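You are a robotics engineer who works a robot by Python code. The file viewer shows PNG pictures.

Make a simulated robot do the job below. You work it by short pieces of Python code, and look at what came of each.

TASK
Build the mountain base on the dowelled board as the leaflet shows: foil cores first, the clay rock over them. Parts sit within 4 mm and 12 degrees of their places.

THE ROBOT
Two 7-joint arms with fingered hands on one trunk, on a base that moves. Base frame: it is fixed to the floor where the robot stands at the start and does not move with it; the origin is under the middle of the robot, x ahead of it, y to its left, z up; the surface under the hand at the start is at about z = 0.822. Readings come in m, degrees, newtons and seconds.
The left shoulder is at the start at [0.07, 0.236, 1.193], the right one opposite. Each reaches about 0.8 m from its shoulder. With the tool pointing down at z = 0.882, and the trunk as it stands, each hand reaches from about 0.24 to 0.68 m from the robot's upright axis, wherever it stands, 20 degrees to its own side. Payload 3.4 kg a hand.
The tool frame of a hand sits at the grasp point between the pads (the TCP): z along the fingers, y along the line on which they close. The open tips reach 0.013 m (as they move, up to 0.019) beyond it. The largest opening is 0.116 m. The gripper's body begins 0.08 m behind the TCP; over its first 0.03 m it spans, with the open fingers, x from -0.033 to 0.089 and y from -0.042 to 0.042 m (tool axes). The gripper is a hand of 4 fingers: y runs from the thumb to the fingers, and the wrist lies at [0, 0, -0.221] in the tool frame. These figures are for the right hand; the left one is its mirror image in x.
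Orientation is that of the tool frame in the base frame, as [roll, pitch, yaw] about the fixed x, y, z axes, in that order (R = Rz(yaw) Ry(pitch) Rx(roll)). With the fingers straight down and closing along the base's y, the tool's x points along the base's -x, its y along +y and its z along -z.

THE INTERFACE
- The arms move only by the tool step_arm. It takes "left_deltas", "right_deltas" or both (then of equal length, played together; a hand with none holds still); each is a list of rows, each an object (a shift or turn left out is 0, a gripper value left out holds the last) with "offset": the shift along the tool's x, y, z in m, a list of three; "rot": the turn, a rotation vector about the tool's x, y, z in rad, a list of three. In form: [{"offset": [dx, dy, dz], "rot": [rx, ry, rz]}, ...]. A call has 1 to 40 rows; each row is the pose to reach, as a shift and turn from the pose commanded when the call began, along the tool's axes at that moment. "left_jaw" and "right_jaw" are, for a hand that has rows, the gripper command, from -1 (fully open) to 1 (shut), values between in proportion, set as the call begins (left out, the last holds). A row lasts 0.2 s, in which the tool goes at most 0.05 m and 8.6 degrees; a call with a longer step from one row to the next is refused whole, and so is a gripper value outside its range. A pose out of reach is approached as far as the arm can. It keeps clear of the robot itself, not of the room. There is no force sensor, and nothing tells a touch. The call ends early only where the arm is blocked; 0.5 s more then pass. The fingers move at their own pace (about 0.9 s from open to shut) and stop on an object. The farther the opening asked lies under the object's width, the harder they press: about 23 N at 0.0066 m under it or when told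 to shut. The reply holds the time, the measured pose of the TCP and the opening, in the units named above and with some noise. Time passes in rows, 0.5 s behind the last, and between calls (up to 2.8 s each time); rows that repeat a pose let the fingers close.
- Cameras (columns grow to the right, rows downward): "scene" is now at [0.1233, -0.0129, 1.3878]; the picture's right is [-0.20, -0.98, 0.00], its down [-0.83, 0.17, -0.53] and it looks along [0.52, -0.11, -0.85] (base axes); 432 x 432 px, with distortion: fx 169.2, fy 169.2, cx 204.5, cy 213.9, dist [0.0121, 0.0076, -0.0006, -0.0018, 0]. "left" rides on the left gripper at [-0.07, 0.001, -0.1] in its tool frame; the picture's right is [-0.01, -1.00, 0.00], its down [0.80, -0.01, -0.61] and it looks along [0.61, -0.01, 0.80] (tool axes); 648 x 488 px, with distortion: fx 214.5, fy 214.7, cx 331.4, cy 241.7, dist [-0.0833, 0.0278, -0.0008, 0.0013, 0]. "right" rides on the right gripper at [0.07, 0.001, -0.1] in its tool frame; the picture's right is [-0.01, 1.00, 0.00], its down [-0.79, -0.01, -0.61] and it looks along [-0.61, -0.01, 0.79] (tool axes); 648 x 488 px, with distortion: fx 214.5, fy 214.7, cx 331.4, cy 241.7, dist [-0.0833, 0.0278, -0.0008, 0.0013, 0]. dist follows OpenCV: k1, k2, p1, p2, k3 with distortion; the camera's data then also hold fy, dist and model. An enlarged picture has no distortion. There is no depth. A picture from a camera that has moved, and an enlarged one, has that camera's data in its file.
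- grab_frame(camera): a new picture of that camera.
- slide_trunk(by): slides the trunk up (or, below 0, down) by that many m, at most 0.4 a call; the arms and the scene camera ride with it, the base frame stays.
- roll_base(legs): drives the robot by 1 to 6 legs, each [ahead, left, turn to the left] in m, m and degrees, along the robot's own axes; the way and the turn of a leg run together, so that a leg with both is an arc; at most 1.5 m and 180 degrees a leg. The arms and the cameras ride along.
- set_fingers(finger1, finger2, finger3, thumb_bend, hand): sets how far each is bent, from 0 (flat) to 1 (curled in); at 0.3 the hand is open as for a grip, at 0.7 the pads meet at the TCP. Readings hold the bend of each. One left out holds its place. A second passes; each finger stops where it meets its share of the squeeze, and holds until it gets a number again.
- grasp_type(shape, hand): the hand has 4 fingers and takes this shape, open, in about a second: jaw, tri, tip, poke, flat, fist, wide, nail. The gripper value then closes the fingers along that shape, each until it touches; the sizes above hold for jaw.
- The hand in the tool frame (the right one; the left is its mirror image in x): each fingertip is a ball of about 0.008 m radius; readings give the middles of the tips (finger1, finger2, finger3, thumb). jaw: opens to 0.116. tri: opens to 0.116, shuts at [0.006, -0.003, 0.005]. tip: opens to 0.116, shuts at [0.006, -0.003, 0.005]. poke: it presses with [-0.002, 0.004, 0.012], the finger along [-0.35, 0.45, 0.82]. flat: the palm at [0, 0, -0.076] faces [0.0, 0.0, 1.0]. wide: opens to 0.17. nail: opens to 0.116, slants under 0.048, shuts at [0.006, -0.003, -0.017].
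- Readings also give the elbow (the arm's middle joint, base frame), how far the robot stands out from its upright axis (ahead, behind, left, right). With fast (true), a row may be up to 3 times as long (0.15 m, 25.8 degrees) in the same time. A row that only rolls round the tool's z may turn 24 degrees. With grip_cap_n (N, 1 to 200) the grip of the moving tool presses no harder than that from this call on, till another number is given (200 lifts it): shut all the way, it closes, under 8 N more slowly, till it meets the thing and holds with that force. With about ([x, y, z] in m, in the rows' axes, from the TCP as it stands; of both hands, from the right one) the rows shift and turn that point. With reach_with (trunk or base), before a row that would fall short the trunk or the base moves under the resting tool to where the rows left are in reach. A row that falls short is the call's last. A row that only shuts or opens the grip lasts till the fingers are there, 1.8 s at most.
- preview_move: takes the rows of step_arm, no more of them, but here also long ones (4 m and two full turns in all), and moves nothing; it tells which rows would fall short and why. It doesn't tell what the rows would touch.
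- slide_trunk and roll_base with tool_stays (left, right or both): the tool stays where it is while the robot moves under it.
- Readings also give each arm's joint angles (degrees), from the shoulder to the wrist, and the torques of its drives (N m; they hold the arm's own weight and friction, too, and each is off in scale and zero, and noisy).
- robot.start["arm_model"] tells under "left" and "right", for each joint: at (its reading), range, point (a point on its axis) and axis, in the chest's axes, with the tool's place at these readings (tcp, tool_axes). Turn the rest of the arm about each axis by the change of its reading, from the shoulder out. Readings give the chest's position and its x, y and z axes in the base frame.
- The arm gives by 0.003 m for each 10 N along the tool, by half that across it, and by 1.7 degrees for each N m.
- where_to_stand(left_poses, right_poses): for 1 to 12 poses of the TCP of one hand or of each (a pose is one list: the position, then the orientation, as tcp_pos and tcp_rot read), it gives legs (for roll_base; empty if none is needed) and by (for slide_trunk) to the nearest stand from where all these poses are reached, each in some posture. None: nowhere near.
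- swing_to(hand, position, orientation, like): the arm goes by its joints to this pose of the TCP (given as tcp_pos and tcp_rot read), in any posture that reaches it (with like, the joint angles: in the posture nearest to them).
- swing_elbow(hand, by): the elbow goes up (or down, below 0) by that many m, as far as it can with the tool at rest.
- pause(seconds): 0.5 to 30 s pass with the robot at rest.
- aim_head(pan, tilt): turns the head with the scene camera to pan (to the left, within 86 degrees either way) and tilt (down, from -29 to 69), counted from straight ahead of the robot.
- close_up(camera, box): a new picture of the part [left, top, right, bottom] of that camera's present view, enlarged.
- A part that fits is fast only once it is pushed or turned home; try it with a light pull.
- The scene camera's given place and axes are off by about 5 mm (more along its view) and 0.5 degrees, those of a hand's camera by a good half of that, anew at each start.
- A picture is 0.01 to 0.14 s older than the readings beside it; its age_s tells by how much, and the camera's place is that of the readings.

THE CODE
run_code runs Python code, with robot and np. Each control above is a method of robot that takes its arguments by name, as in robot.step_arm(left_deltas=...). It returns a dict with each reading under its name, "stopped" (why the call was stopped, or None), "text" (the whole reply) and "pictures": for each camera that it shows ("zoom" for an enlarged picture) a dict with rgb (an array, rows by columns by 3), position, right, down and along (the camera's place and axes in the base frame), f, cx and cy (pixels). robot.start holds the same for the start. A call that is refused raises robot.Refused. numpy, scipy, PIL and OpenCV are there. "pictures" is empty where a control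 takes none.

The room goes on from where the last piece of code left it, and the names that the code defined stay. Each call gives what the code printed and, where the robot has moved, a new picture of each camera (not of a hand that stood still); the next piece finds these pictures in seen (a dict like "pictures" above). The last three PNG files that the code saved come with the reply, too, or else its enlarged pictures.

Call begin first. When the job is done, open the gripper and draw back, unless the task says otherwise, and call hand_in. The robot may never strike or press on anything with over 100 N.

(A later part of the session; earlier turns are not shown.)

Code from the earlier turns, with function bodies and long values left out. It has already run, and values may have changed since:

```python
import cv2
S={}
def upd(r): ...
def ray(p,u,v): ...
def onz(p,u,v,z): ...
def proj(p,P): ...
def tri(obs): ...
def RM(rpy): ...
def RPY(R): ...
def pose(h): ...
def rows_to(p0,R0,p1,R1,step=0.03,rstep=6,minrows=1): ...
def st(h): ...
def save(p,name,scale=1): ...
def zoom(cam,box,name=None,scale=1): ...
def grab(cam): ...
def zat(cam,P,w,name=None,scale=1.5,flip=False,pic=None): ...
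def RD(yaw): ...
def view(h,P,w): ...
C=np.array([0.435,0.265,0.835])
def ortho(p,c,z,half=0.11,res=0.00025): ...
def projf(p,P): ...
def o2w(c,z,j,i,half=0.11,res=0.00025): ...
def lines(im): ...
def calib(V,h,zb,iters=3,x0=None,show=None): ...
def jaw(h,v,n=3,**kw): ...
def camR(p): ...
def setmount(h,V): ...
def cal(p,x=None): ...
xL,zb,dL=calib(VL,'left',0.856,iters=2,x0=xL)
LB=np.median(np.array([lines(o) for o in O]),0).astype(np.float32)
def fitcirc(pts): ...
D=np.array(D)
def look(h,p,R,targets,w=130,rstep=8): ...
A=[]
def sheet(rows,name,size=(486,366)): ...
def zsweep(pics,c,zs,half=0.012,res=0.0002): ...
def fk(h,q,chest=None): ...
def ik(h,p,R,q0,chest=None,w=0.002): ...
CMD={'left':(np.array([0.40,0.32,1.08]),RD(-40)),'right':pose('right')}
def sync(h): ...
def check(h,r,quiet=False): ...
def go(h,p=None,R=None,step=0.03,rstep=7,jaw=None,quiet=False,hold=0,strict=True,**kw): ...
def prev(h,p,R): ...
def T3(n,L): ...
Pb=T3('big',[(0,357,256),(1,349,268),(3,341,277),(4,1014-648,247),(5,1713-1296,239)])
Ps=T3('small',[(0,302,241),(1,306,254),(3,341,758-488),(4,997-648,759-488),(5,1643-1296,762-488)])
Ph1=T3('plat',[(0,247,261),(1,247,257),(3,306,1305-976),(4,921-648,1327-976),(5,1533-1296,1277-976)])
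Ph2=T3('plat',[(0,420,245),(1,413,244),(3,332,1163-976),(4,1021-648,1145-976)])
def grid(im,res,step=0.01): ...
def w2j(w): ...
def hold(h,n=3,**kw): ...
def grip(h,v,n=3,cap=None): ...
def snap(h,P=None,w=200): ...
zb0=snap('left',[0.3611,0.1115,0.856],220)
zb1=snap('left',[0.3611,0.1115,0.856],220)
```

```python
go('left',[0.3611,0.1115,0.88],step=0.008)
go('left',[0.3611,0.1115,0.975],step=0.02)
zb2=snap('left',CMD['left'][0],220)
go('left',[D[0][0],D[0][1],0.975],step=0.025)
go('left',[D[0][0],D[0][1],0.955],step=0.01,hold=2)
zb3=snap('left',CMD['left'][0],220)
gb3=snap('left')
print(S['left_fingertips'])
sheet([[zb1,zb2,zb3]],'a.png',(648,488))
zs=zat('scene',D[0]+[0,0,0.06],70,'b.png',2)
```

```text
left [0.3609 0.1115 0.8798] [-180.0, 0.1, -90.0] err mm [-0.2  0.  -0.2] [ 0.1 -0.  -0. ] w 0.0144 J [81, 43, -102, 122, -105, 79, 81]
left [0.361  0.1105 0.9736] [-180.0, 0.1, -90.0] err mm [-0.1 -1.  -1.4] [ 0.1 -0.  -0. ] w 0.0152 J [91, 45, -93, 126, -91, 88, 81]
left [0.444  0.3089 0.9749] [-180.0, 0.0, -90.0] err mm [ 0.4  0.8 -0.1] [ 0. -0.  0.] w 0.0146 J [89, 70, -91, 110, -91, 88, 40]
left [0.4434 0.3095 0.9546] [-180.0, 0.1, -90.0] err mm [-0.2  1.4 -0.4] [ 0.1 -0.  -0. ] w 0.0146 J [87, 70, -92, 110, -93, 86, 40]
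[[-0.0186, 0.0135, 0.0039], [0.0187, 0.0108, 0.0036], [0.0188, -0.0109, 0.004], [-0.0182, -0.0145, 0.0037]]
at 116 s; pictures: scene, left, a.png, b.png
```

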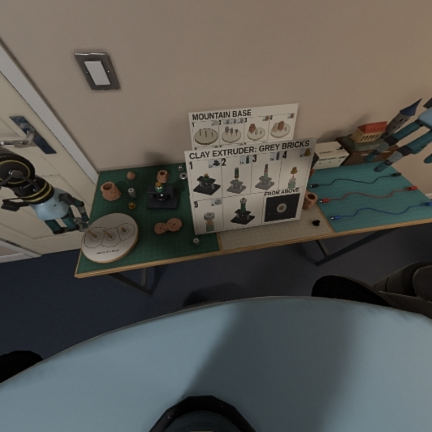

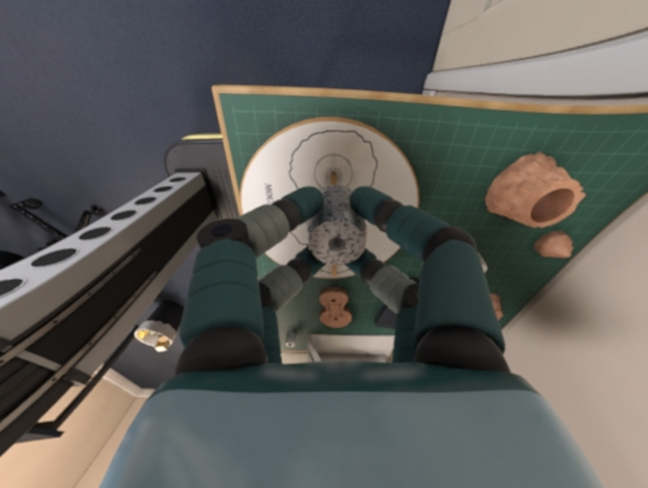

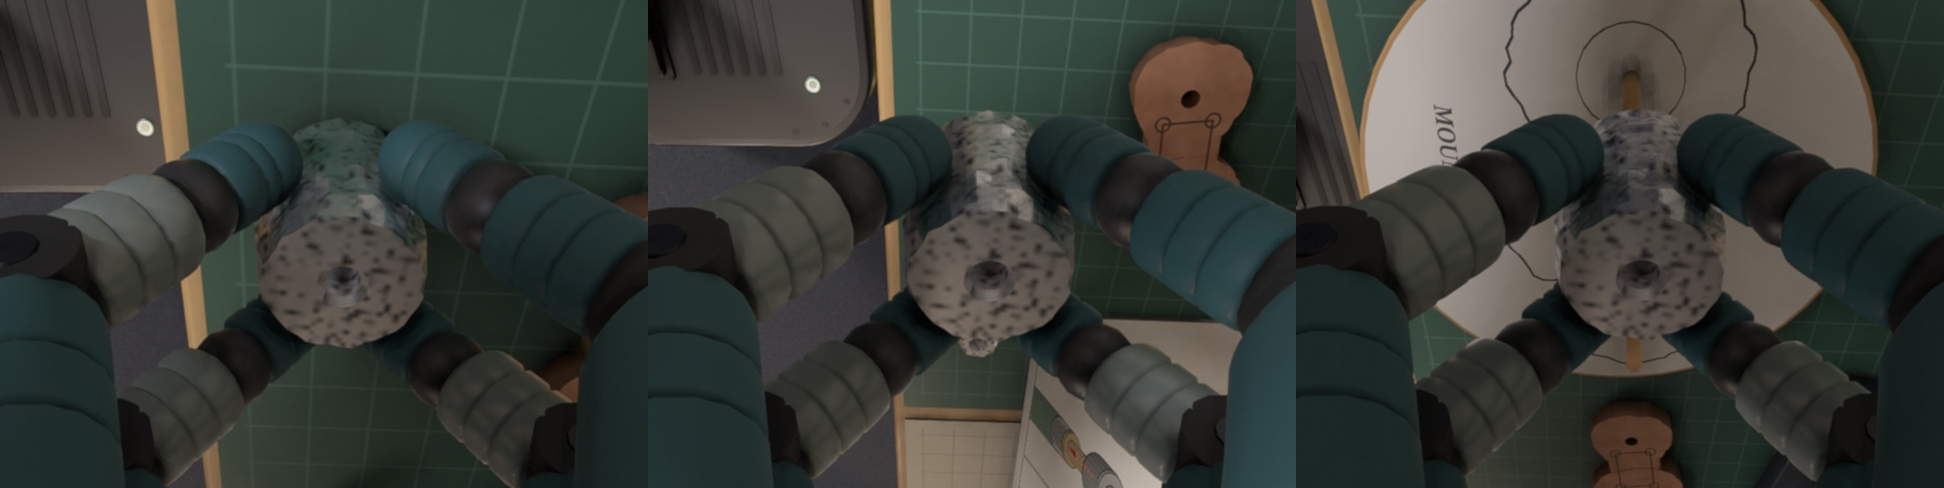

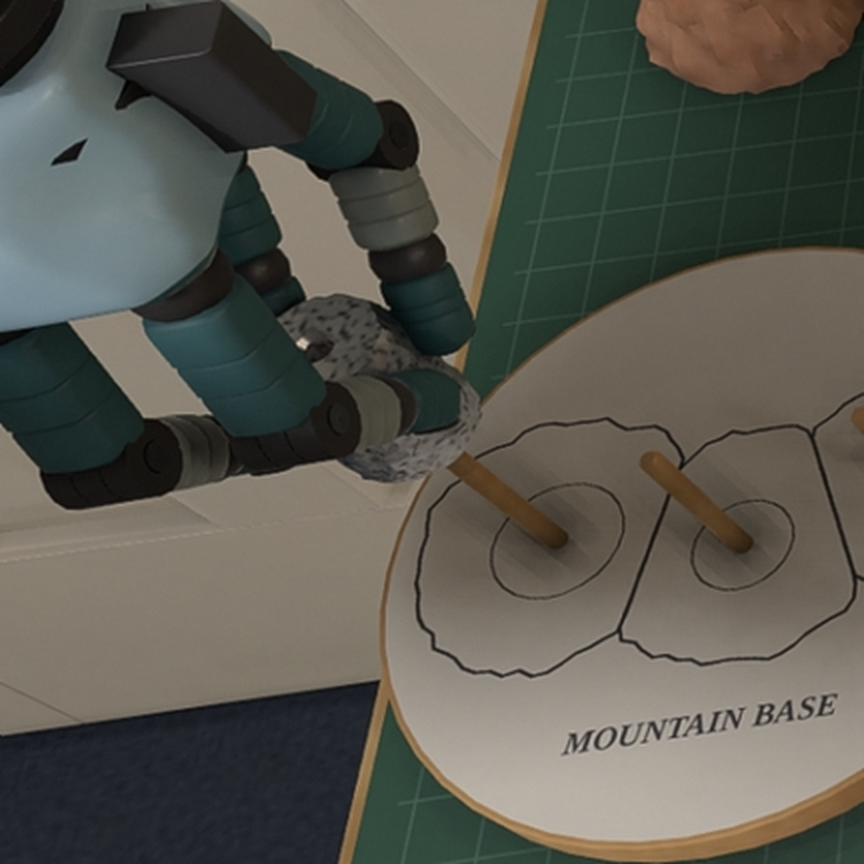

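```python
from scipy.ndimage import distance_transform_edt
_b=cv2.GaussianBlur(LB,(0,0),1)
ii,jj=np.nonzero(_b>0.12)
_k=(np.hypot(ii-421,jj-461)<355)
for d in D: _k&=np.hypot(C[0]+0.11-ii*0.00025-d[0],C[1]+0.11-jj*0.00025-d[1])>0.008
LP=np.stack([C[0]+0.11-ii[_k]*0.00025,C[1]+0.11-jj[_k]*0.00025,np.full(_k.sum(),zb)],1);LW=_b[ii[_k],jj[_k]]
def regboard(z,verbose=True,sig=(8,4,2)):
    """shift (dx,dy,dyaw) that the board shows in this picture, relative to the reference"""
    o=ortho(cal(z),C,zb);L=lines(o)
    g=cv2.cvtColor(o,cv2.COLOR_RGB2GRAY);cl=cv2.morphologyEx(g,cv2.MORPH_CLOSE,np.ones((9,9)))
    oc=cv2.morphologyEx(o,cv2.MORPH_CLOSE,np.ones((9,9))).astype(float)
    sat=(oc[...,0]-oc[...,2])/np.maximum(oc[...,0],1)
    m=((sat>0.0)&(sat<0.22)&(cl>55)&(oc[...,0]>oc[...,1])).astype(np.uint8)
    m=cv2.erode(m,np.ones((13,13)));m[np.hypot(*(np.mgrid[:880,:880]-np.array([421,461])[:,None,None]))>360]=0
    L=((cl.astype(np.float32)-g)/np.maximum(cl,1))*m
    W=np.eye(2,3,dtype=np.float32)
    for s in sig:
        cc,W=cv2.findTransformECC(cv2.GaussianBlur(LB,(0,0),s),cv2.GaussianBlur(L.astype(np.float32),(0,0),s),W,cv2.MOTION_EUCLIDEAN,(3,80,1e-6),m,1)
    out=[]
    for d in D:
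        j,i=W@np.array([(C[1]+0.11-d[1])/0.00025,(C[0]+0.11-d[0])/0.00025,1]);out.append(o2w(C,zb,j,i))
    out=np.array(out);ang=-np.degrees(np.arctan2(W[1,0],W[0,0]))
    if verbose: print('cc',round(cc,2),'dowel shift mm',((out-D)[:,:2]*1000).round(1).tolist(),'yaw',round(ang,2))
    return out,ang
def circ(c,r,n=60,R=np.eye(3)):
    a=np.linspace(0,2*np.pi,n);return np.array(c)+np.stack([r*np.cos(a),r*np.sin(a),0*a],1)@R.T
def draw(z,curves,scale=2,q=None):
    q=q or cal(z);im=cv2.resize(z['rgb'],None,fx=scale,fy=scale,interpolation=cv2.INTER_CUBIC)
    cols=[(255,0,0),(0,255,0),(0,128,255),(255,255,0),(255,0,255),(0,255,255)]
    for k,c in enumerate(curves):
        uv=(projf(q,c)+0.5)*scale-0.5
        for a in uv: cv2.circle(im,(int(round(a[0])),int(round(a[1]))),1,cols[k%6],-1)
    return im
Dn,_=regboard(zb3)
q=cal(zb3);top=onz(q,343,277,0.955+0.0095);print('top',top,(top-Dn[0])*1000)
t0=onz(cal(zb0),338,287,0.8655);print('at pick',t0)
save(draw(zb3,[circ(top,0.0047),circ(top,0.0155),circ(top-[0,0,0.0425],0.0155),circ(Dn[0],0.018),np.linspace(Dn[0],Dn[0]+[0,0,0.055],12)]),'a.png')
zs=zat('scene',D[0]+[0,0,0.2],150,'b.png',2)
```

```text
cc 0.71 dowel shift mm [[-0.7, 0.2], [-0.7, 0.2], [-0.7, 0.2]] yaw -0.02
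top [0.4439 0.3091 0.9645] [  1.036    0.8785 108.6514]
at pick [0.361  0.1099 0.8655]
at 116 s; pictures: a.png, b.png
```

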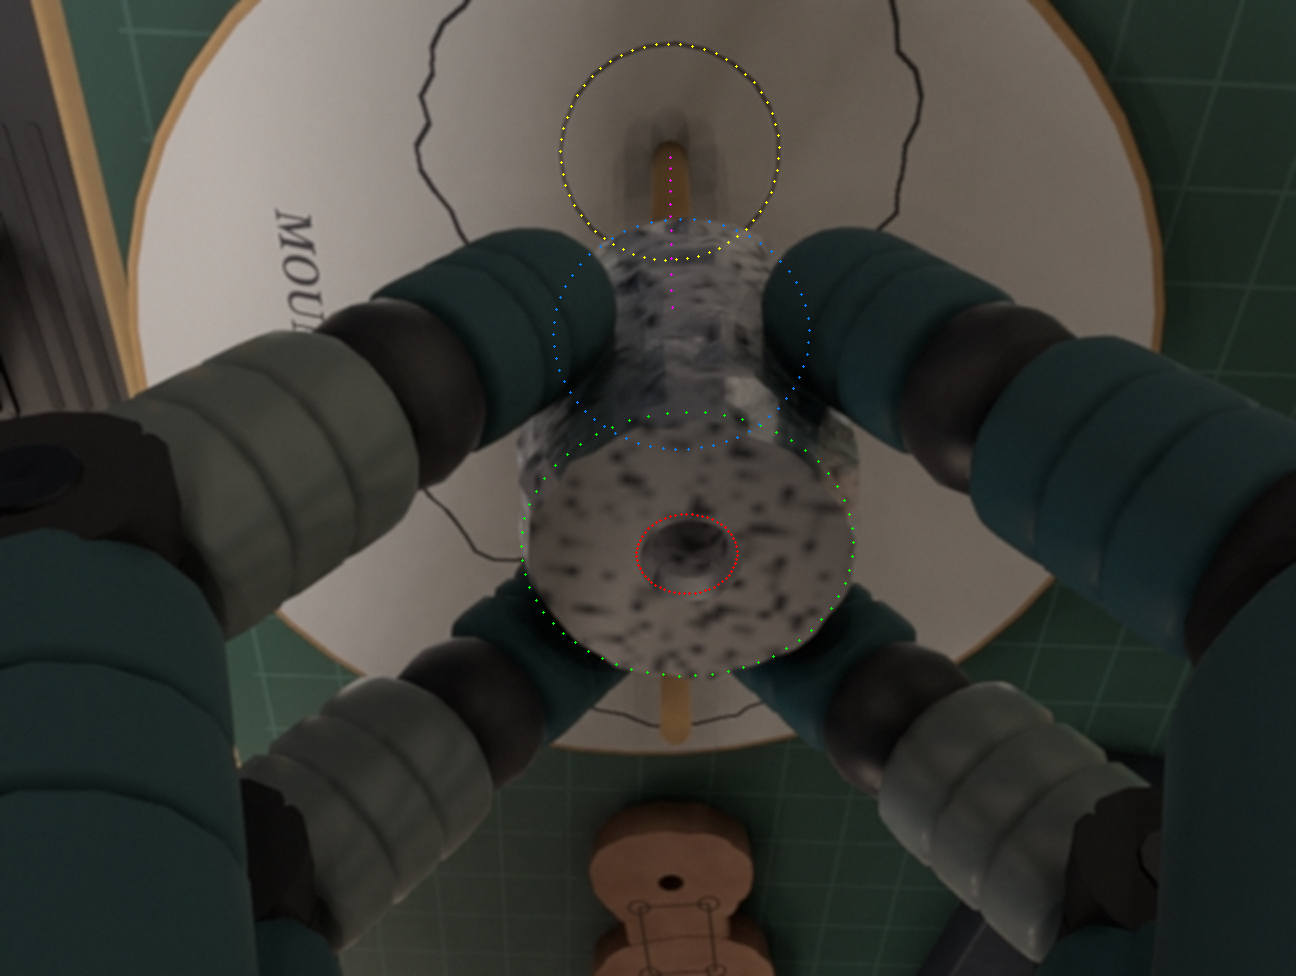

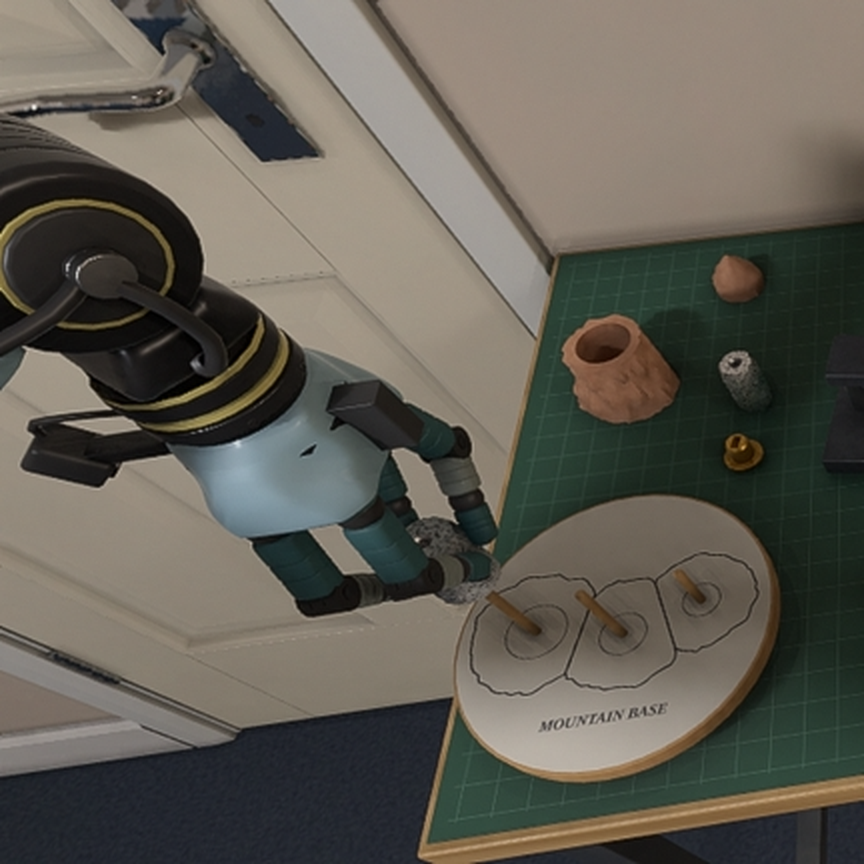

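```python
BOXC=None
def hz(h,box=(225,155,445,320)):
    z=zoom(h,box);pp,RR=pose(h);z.update(tcp=pp,R=RR,h=h,cmd=(CMD[h][0].copy(),CMD[h][1].copy()));return z
def rel(h,d,**kw): return go(h,CMD[h][0]+np.array(d,float),**kw)
rel('left',[-0.0006,-0.0007,-0.006],step=0.003)
a=hz('left')
rel('left',[0,0,-0.008],step=0.002)
b=hz('left')
rel('left',[0,0,-0.005],step=0.002)
c=hz('left')
sheet([[a,b,c]],'a.png',(648,488))
```

```text
left [0.4427 0.3065 0.948 ] [-180.0, 0.1, -90.0] err mm [-0.3 -0.9 -1. ] [ 0.1 -0.  -0. ] w 0.0147 J [86, 70, -92, 110, -93, 85, 40]
left [0.444  0.307  0.9418] [-180.0, 0.1, -90.0] err mm [ 1.  -0.4  0.8] [ 0.1 -0.  -0. ] w 0.0147 J [85, 69, -92, 110, -94, 84, 40]
left [0.442  0.307  0.9354] [-180.0, 0.1, -90.0] err mm [-1.  -0.4 -0.6] [ 0.1 -0.  -0. ] w 0.0147 J [84, 69, -93, 110, -94, 83, 41]
at 121 s; pictures: scene, left, a.png
```

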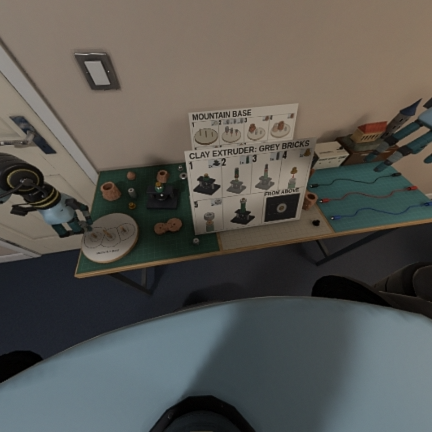

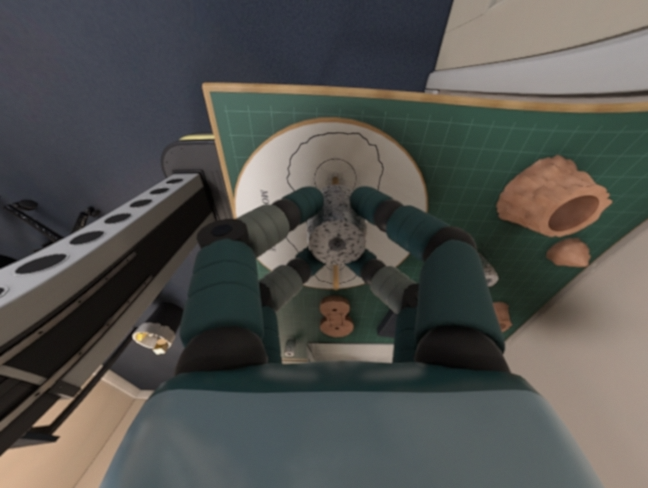

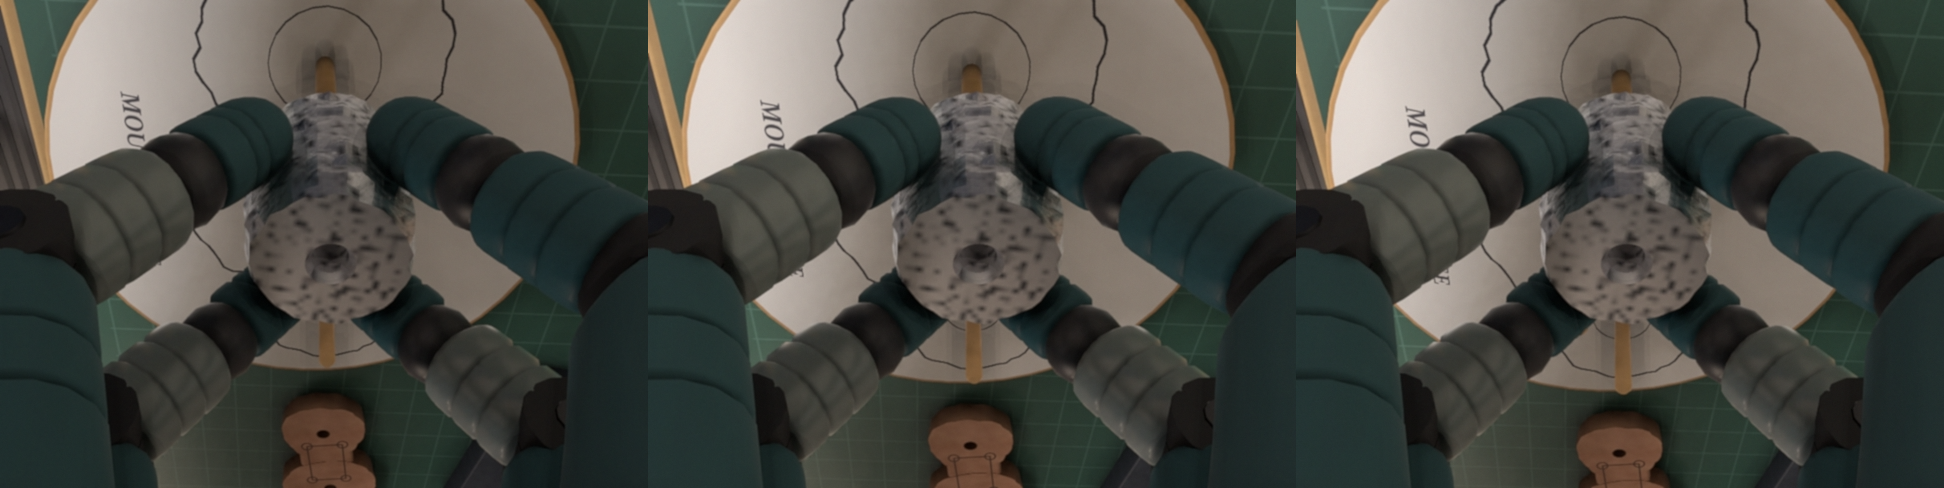

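```python
rel('left',[0,0,-0.016],step=0.003);a=hz('left')
rel('left',[0,0,-0.016],step=0.003);b=hz('left')
rel('left',[0,0,-0.0145],step=0.002);c=hz('left')
regboard(c)
sheet([[a,b,c]],'a.png',(648,488))
zs=zat('scene',D[0]+[0,0,0.03],70,'b.png',2)
```

```text
left [0.4424 0.3068 0.92  ] [-180.0, 0.1, -90.0] err mm [-0.6 -0.6  0. ] [ 0.1 -0.  -0. ] w 0.0147 J [86, 69, -97, 109, -95, 80, 41]
left [0.4417 0.3062 0.9031] [-180.0, 0.1, -90.0] err mm [-1.3 -1.2 -0.9] [ 0.1 -0.  -0. ] w 0.0145 J [85, 68, -98, 108, -96, 78, 41]
left [0.4428 0.3077 0.8897] [-180.0, 0.1, -90.0] err mm [-0.2  0.3  0.2] [ 0.1 -0.  -0. ] w 0.0144 J [83, 68, -99, 107, -97, 76, 41]
cc 0.83 dowel shift mm [[-0.0, 0.3], [-0.0, 0.3], [-0.1, 0.3]] yaw -0.01
at 127 s; pictures: scene, left, a.png, b.png
```

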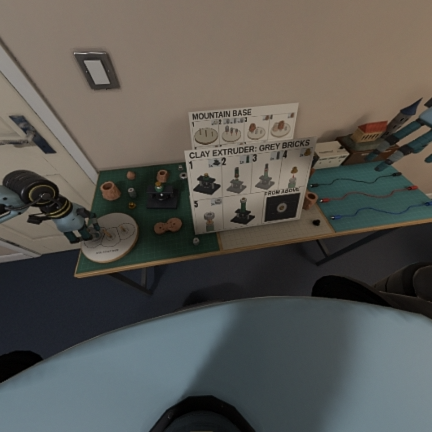

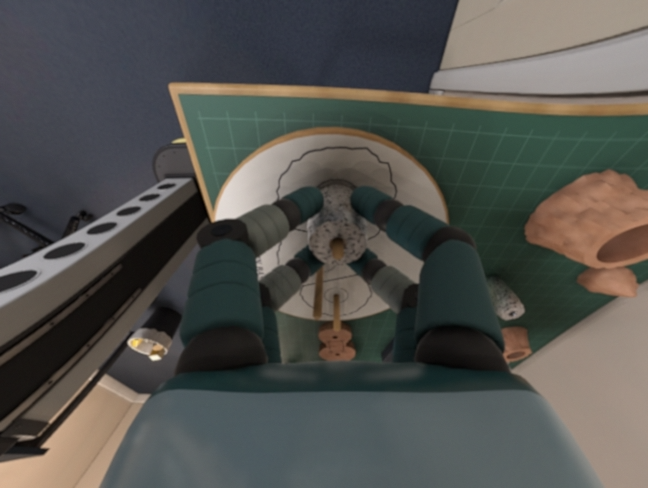

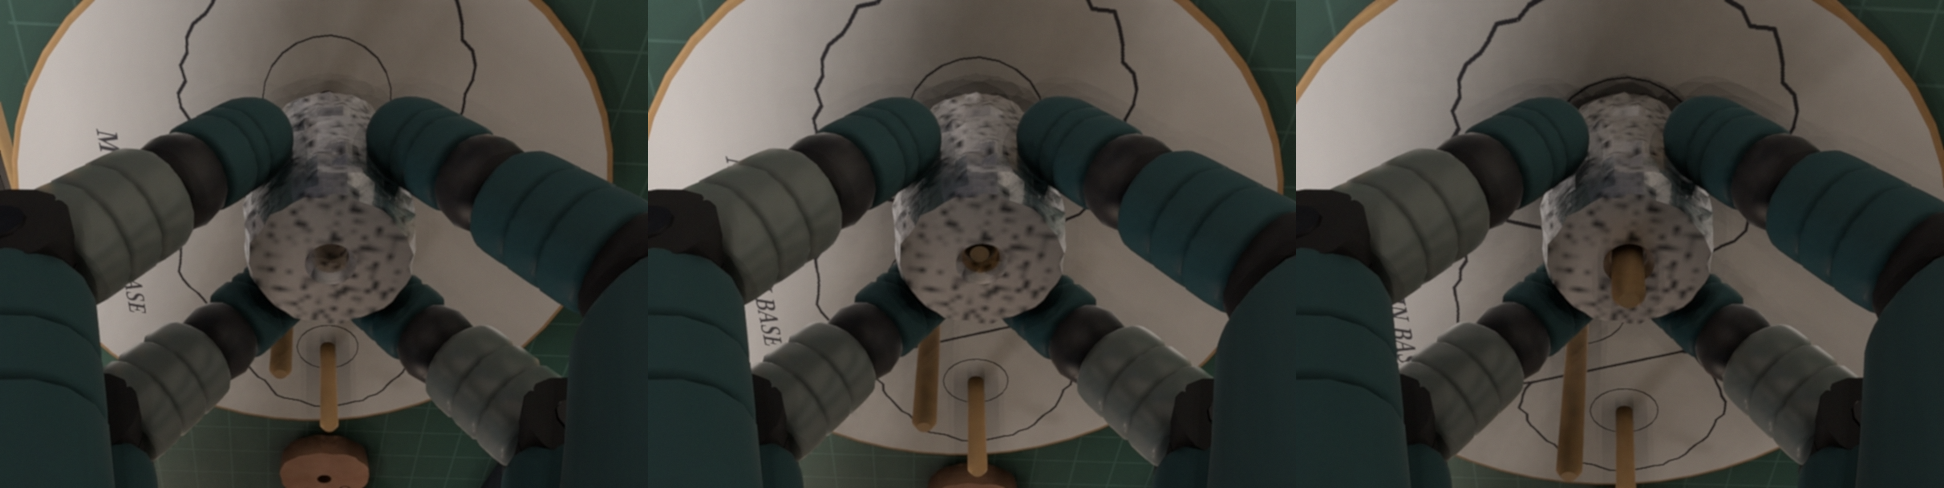

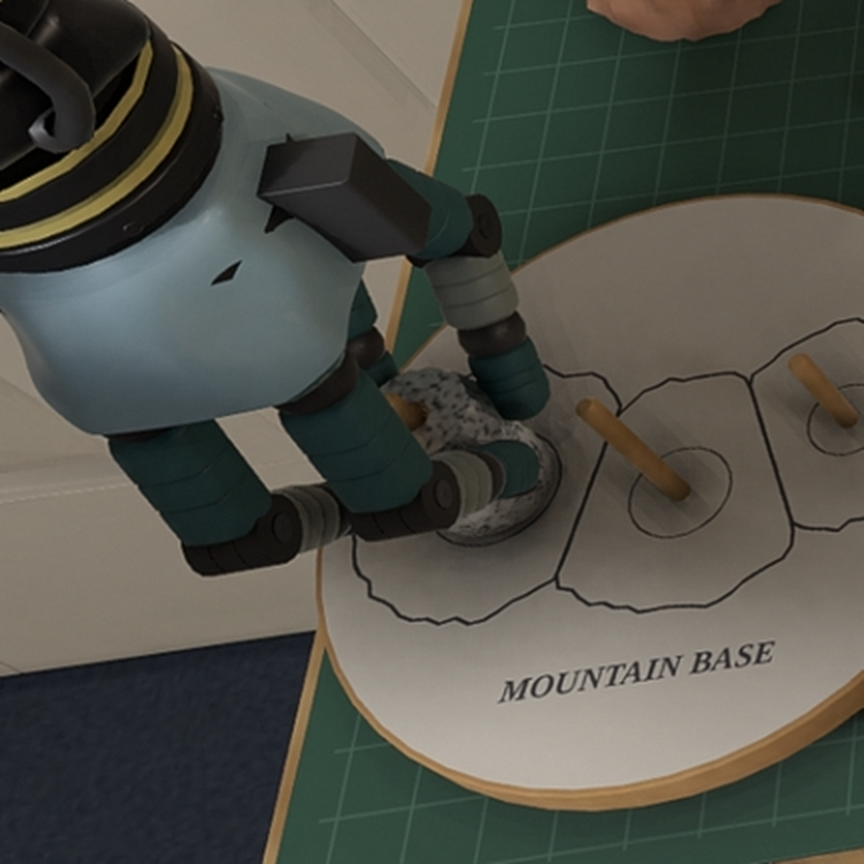

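```python
rel('left',[0,0,-0.0015],step=0.001,hold=1);a=hz('left')
grip('left',w2j(0.045),4);b=hz('left')
rel('left',[0,0,0.08],step=0.015);c=hz('left',(225,100,445,265))
sheet([[a,b,c]],'a.png',(648,488))
Rs=RD(-25);Ps0=np.array([0.3622,-0.0368,0.8468])
pt=Ps0-Rs[:,0]*0.019
go('left',[0.36,0.08,0.97],RD(-45),jaw=w2j(0.04))
go('left',[pt[0],pt[1],0.93],Rs)
go('left',[pt[0],pt[1],0.875],Rs,step=0.012)
zs1=hz('left')
save(draw(zs1,[circ(Ps0,0.0047),circ(Ps0-[0,0,0.024],0.0095)],1.5),'b.png')
```

```text
left [0.4422 0.3075 0.8893] [-179.9, 0.0, -90.0] err mm [-0.8  0.1  1.3] [ 0.  -0.1 -0. ] w 0.0165 J [83, 68, -99, 107, -97, 76, 41]
w 0.0458 bend [0.55, 0.54, 0.54, 0.54] tips [[-18.8, 31.2, 3.4], [19.6, 31.1, 4.1], [19.2, -30.8, 4.1], [-18.7, -30.6, 3.6]]
left [0.4424 0.3065 0.9681] [-180.0, 0.1, -90.0] err mm [-0.6 -0.9  0.1] [ 0.1 -0.  -0. ] w 0.0458 J [90, 70, -92, 110, -91, 87, 41]
left [0.3599 0.0801 0.9694] [-179.9, 0.1, -45.0] err mm [-0.1  0.1 -0.6] [ 0.1 -0.  -0. ] w 0.039 J [91, 38, -94, 123, -91, 87, 130]
left [ 0.3443 -0.0287  0.9287] [-179.9, -0.1, -25.0] err mm [-0.7  0.1 -1.3] [ 0.  -0.1  0. ] w 0.039 J [85, 14, -96, 109, -97, 85, 160]
left [ 0.3466 -0.0289  0.8751] [-179.9, -0.1, -25.1] err mm [ 1.6 -0.1  0.1] [ 0.  -0.1 -0.1] w 0.039 J [82, 13, -102, 106, -101, 79, 160]
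at 139 s; pictures: scene, left, a.png, b.png
```

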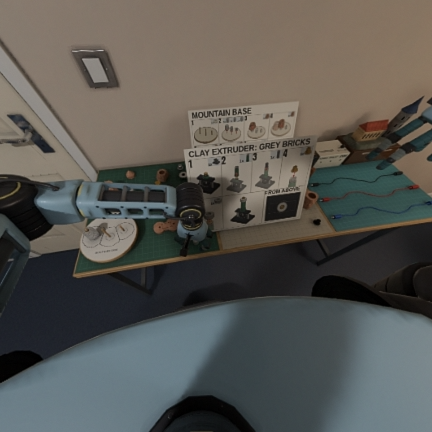

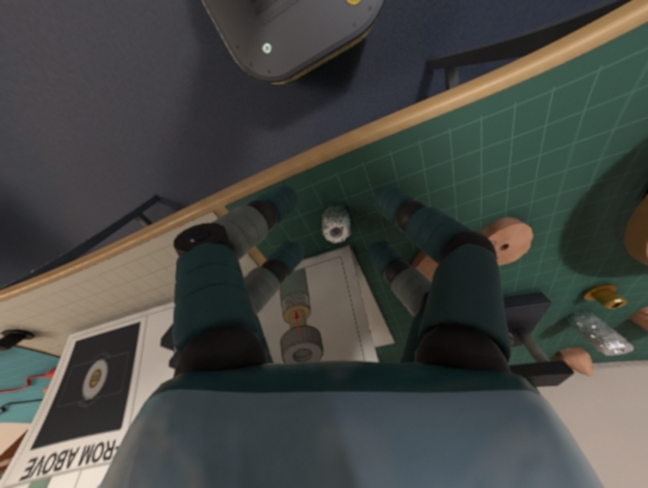

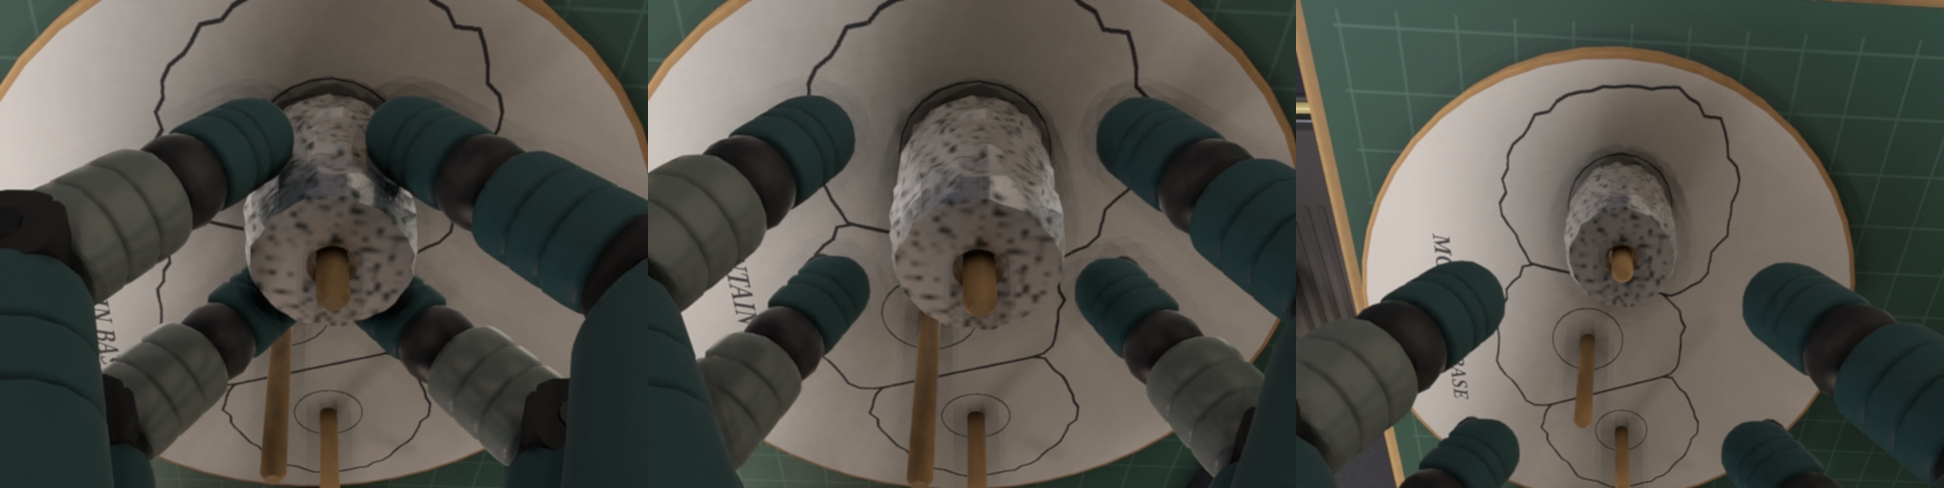

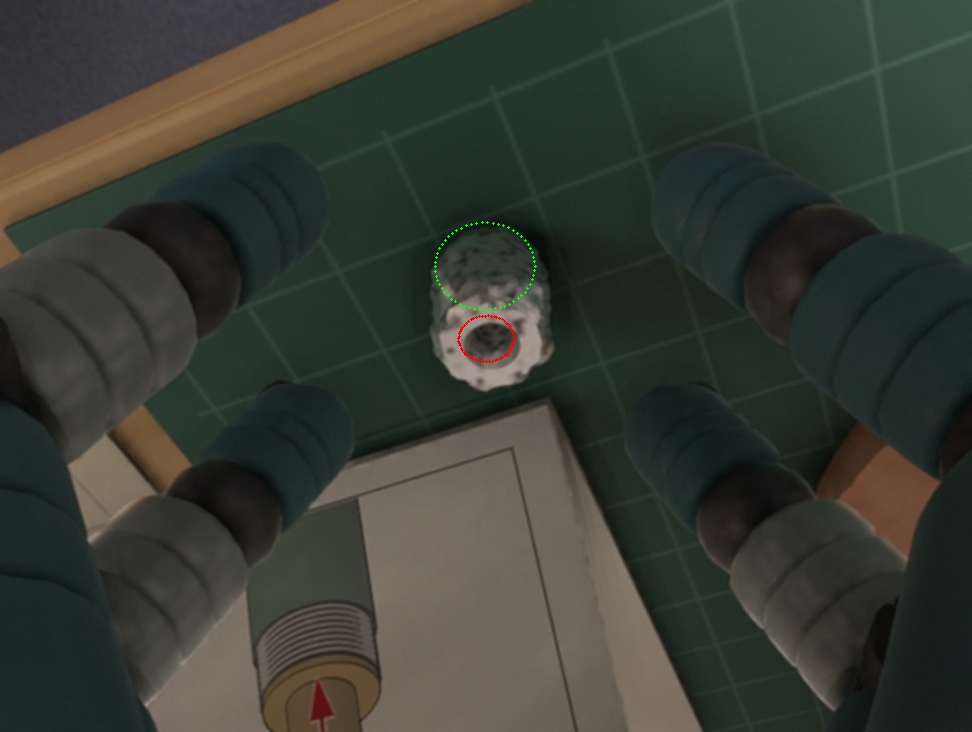

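```python
e=onz(cal(zs1),492/1.5,344/1.5,0.8468);print(e)
Ps1=0.5*(e+Ps0);pt=Ps1-Rs[:,0]*0.019
go('left',[pt[0],pt[1],0.8415],Rs,step=0.006,hold=1)
zs2=hz('left')
print(S['left_fingertips'])
save(draw(zs2,[circ(Ps1,0.0047),circ(Ps1-[0,0,0.024],0.0095)],2),'b.png')
```

```text
[ 0.3637 -0.0363  0.8468]
left [ 0.3458 -0.0279  0.8415] [-179.9, -0.1, -25.1] err mm [0.1 0.6 0. ] [ 0.  -0.1 -0.1] w 0.039 J [79, 12, -105, 103, -105, 76, 159]
[[-0.0194, 0.0276, 0.0049], [0.0193, 0.028, 0.0038], [0.0189, -0.0288, 0.005], [-0.0189, -0.028, 0.0047]]
at 140 s; pictures: scene, left, b.png
```

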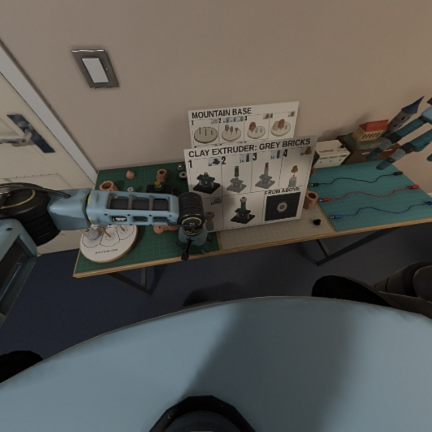

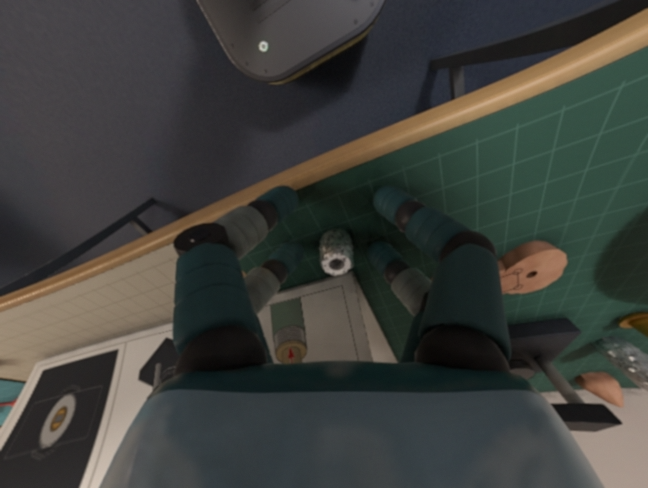

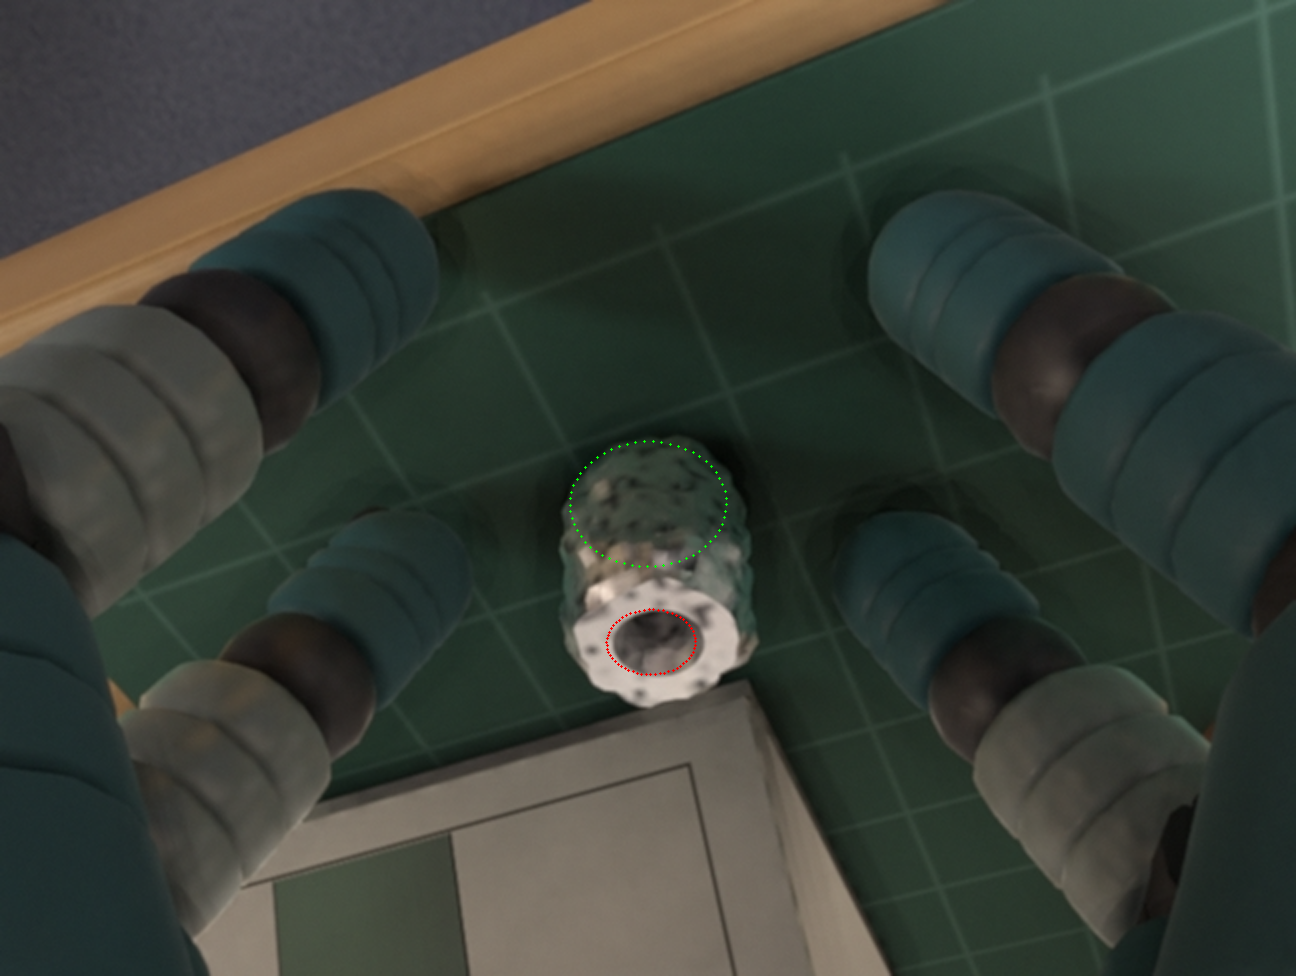

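```python
r=grip('left',w2j(0.026),2,cap=6);a=hz('left')
r=grip('left',1,6,cap=6);b=hz('left')
sheet([[zs2,a,b]],'a.png',(648,488))
```

```text
w 0.0258 bend [0.62, 0.61, 0.61, 0.61] tips [[-18.9, 20.2, 4.9], [18.9, 21.3, 5.6], [18.5, -21.5, 4.9], [-19.2, -20.7, 3.9]]
w 0.0059 bend [0.71, 0.64, 0.63, 0.71] tips [[-18.8, 5.5, 3.9], [19.0, 15.9, 4.9], [19.1, -18.4, 3.5], [-18.6, -6.4, 3.8]]
at 144 s; pictures: scene, left, a.png
```

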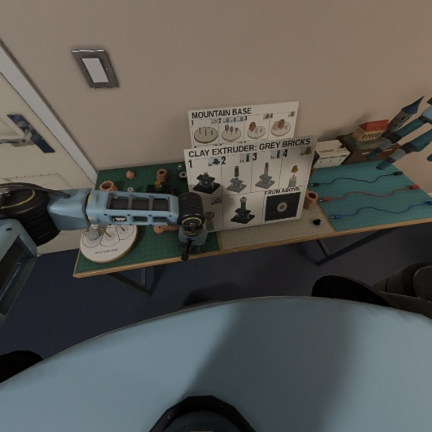

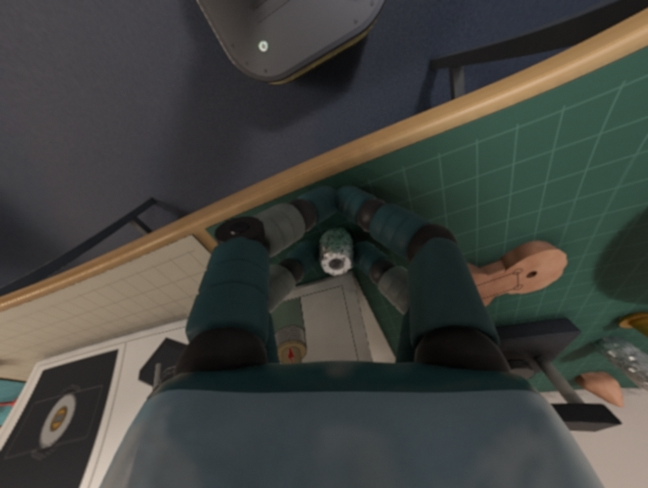

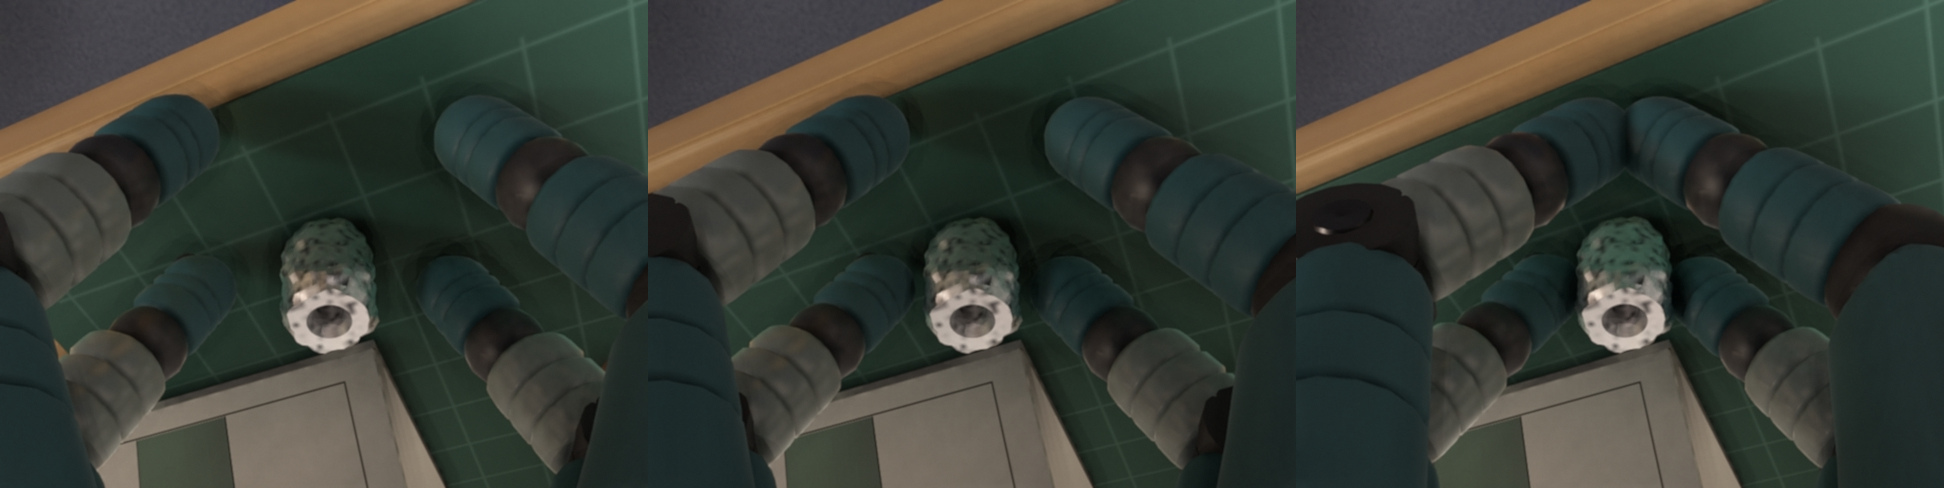

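```python
zs3=b
rel('left',[0,0,0.02],step=0.005);a=hz('left')
rel('left',[0,0,0.08],step=0.015)
go('left',[0.39,0.12,0.96],RD(-70),step=0.02)
go('left',[0.42,0.17,0.96],RD(-170),step=0.02)
Rp=RD(90);pt=D[2]-Rp[:,0]*0.019
go('left',[pt[0],pt[1],0.96],Rp);b=hz('left')
go('left',[pt[0],pt[1],0.921],Rp,step=0.008,hold=1);c=hz('left')
sheet([[zs3,a],[b,c]],'a.png',(648,488))
```

```text
left [ 0.3458 -0.0287  0.861 ] [-179.9, -0.1, -25.1] err mm [ 0.1 -0.2 -0.5] [ 0.  -0.1 -0.1] w 0.0059 J [81, 13, -103, 105, -103, 78, 159]
left [ 0.3462 -0.029   0.9417] [-179.9, -0.1, -25.1] err mm [ 0.5 -0.5  0.2] [ 0.  -0.1 -0.1] w 0.0059 J [88, 14, -95, 109, -94, 86, 160]
left [0.3914 0.1194 0.961 ] [-180.0, 0.1, -70.1] err mm [ 1.4 -0.6  1. ] [ 0.1  0.  -0.1] w 0.0058 J [90, 44, -95, 120, -92, 86, 96]
left [0.4208 0.1707 0.9598] [179.9, 0.0, -170.0] err mm [ 0.8  0.7 -0.2] [ 0.1  0.  -0. ] w 0.0058 J [90, 51, -95, 116, -92, 86, -15]
left [0.446  0.19   0.9594] [-180.0, -0.3, 89.9] err mm [ 0.2 -0.6 -0.6] [ 0.3 -0.  -0.1] w 0.0058 J [91, 52, -96, 110, -91, 86, -122]
left [0.4473 0.1904 0.9218] [-180.0, -0.3, 89.9] err mm [ 1.5 -0.2  0.8] [ 0.3 -0.  -0.1] w 0.0058 J [87, 51, -98, 109, -95, 82, -122]
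at 158 s; pictures: scene, left, a.png
```

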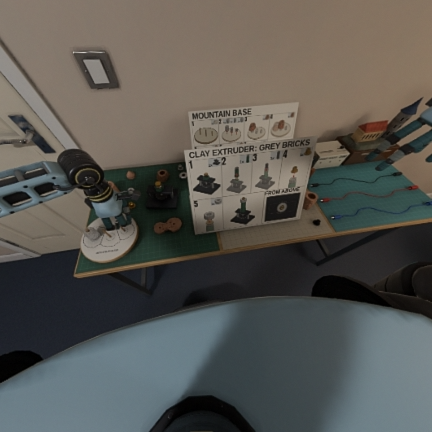

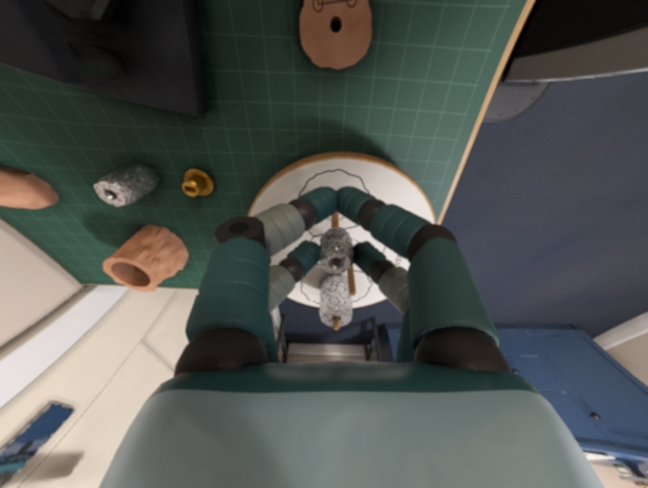

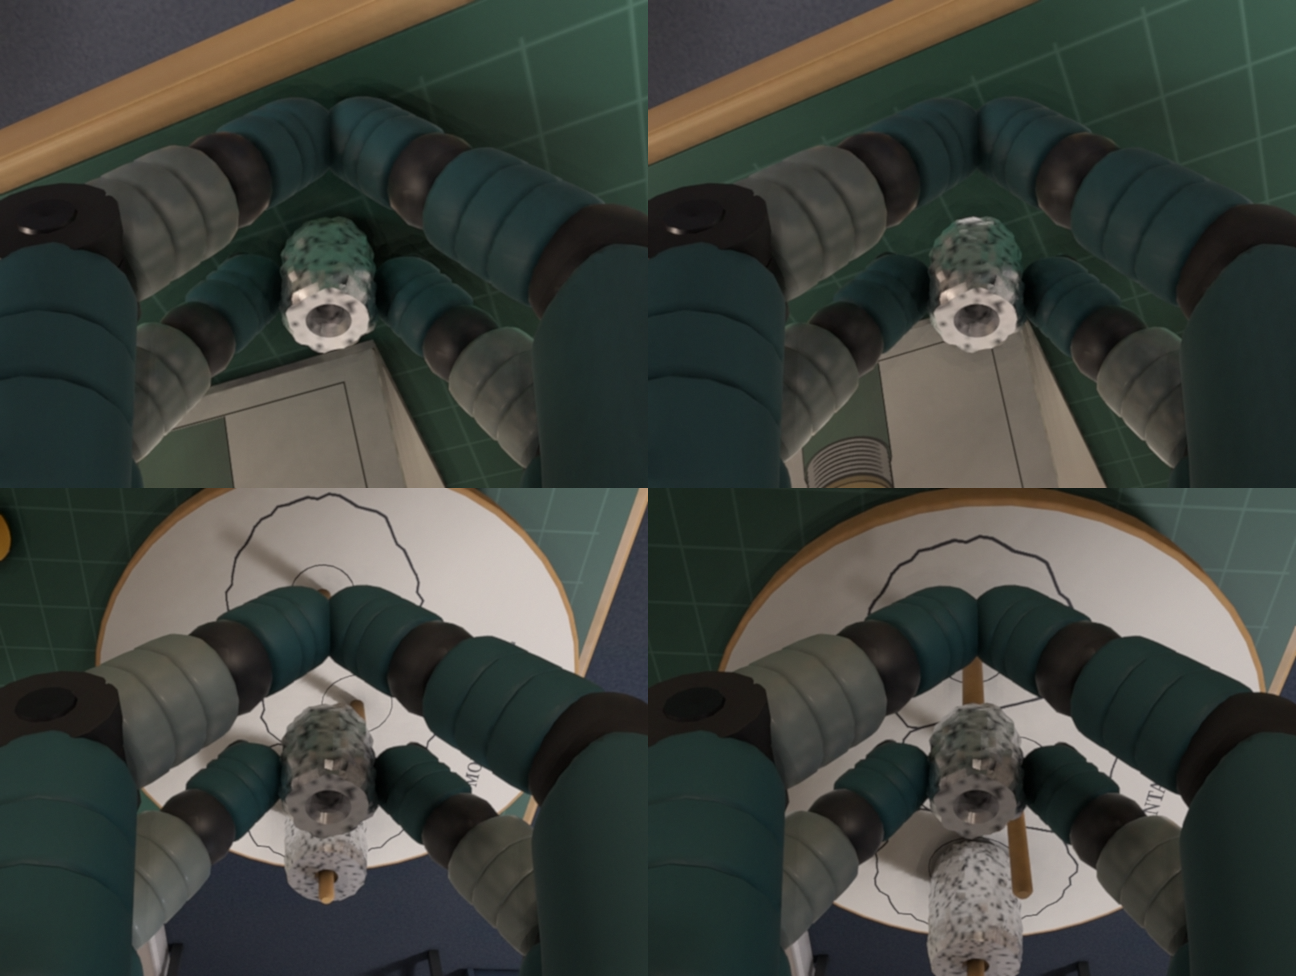

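```python
for z in (b,c):
    Dn,_=regboard(z,sig=(6,3,2));q=cal(z);top=onz(q,328,317,z['cmd'][0][2]+0.0053);print('top',top,(top-Dn[2])*1000)
save(draw(c,[circ(top,0.0047),circ(top-[0,0,0.024],0.0095),circ(Dn[2],0.0114),np.linspace(Dn[2],Dn[2]+[0,0,0.037],12),np.linspace(Dn[1],Dn[1]+[0,0,0.055],12)]),'a.png')
zs=zat('scene',D[2]+[0,0,0.04],60,'b.png',2)
```

```text
cc 0.74 dowel shift mm [[-0.3, -0.6], [-0.3, -0.6], [-0.3, -0.6]] yaw -0.03
top [0.4454 0.2069 0.9653] [ -0.1392  -2.0971 109.4514]
cc 0.69 dowel shift mm [[0.4, 0.8], [0.3, 0.8], [0.2, 0.8]] yaw -0.1
top [0.446  0.2083 0.9263] [-0.0363 -2.1446 70.4514]
at 158 s; pictures: a.png, b.png
```

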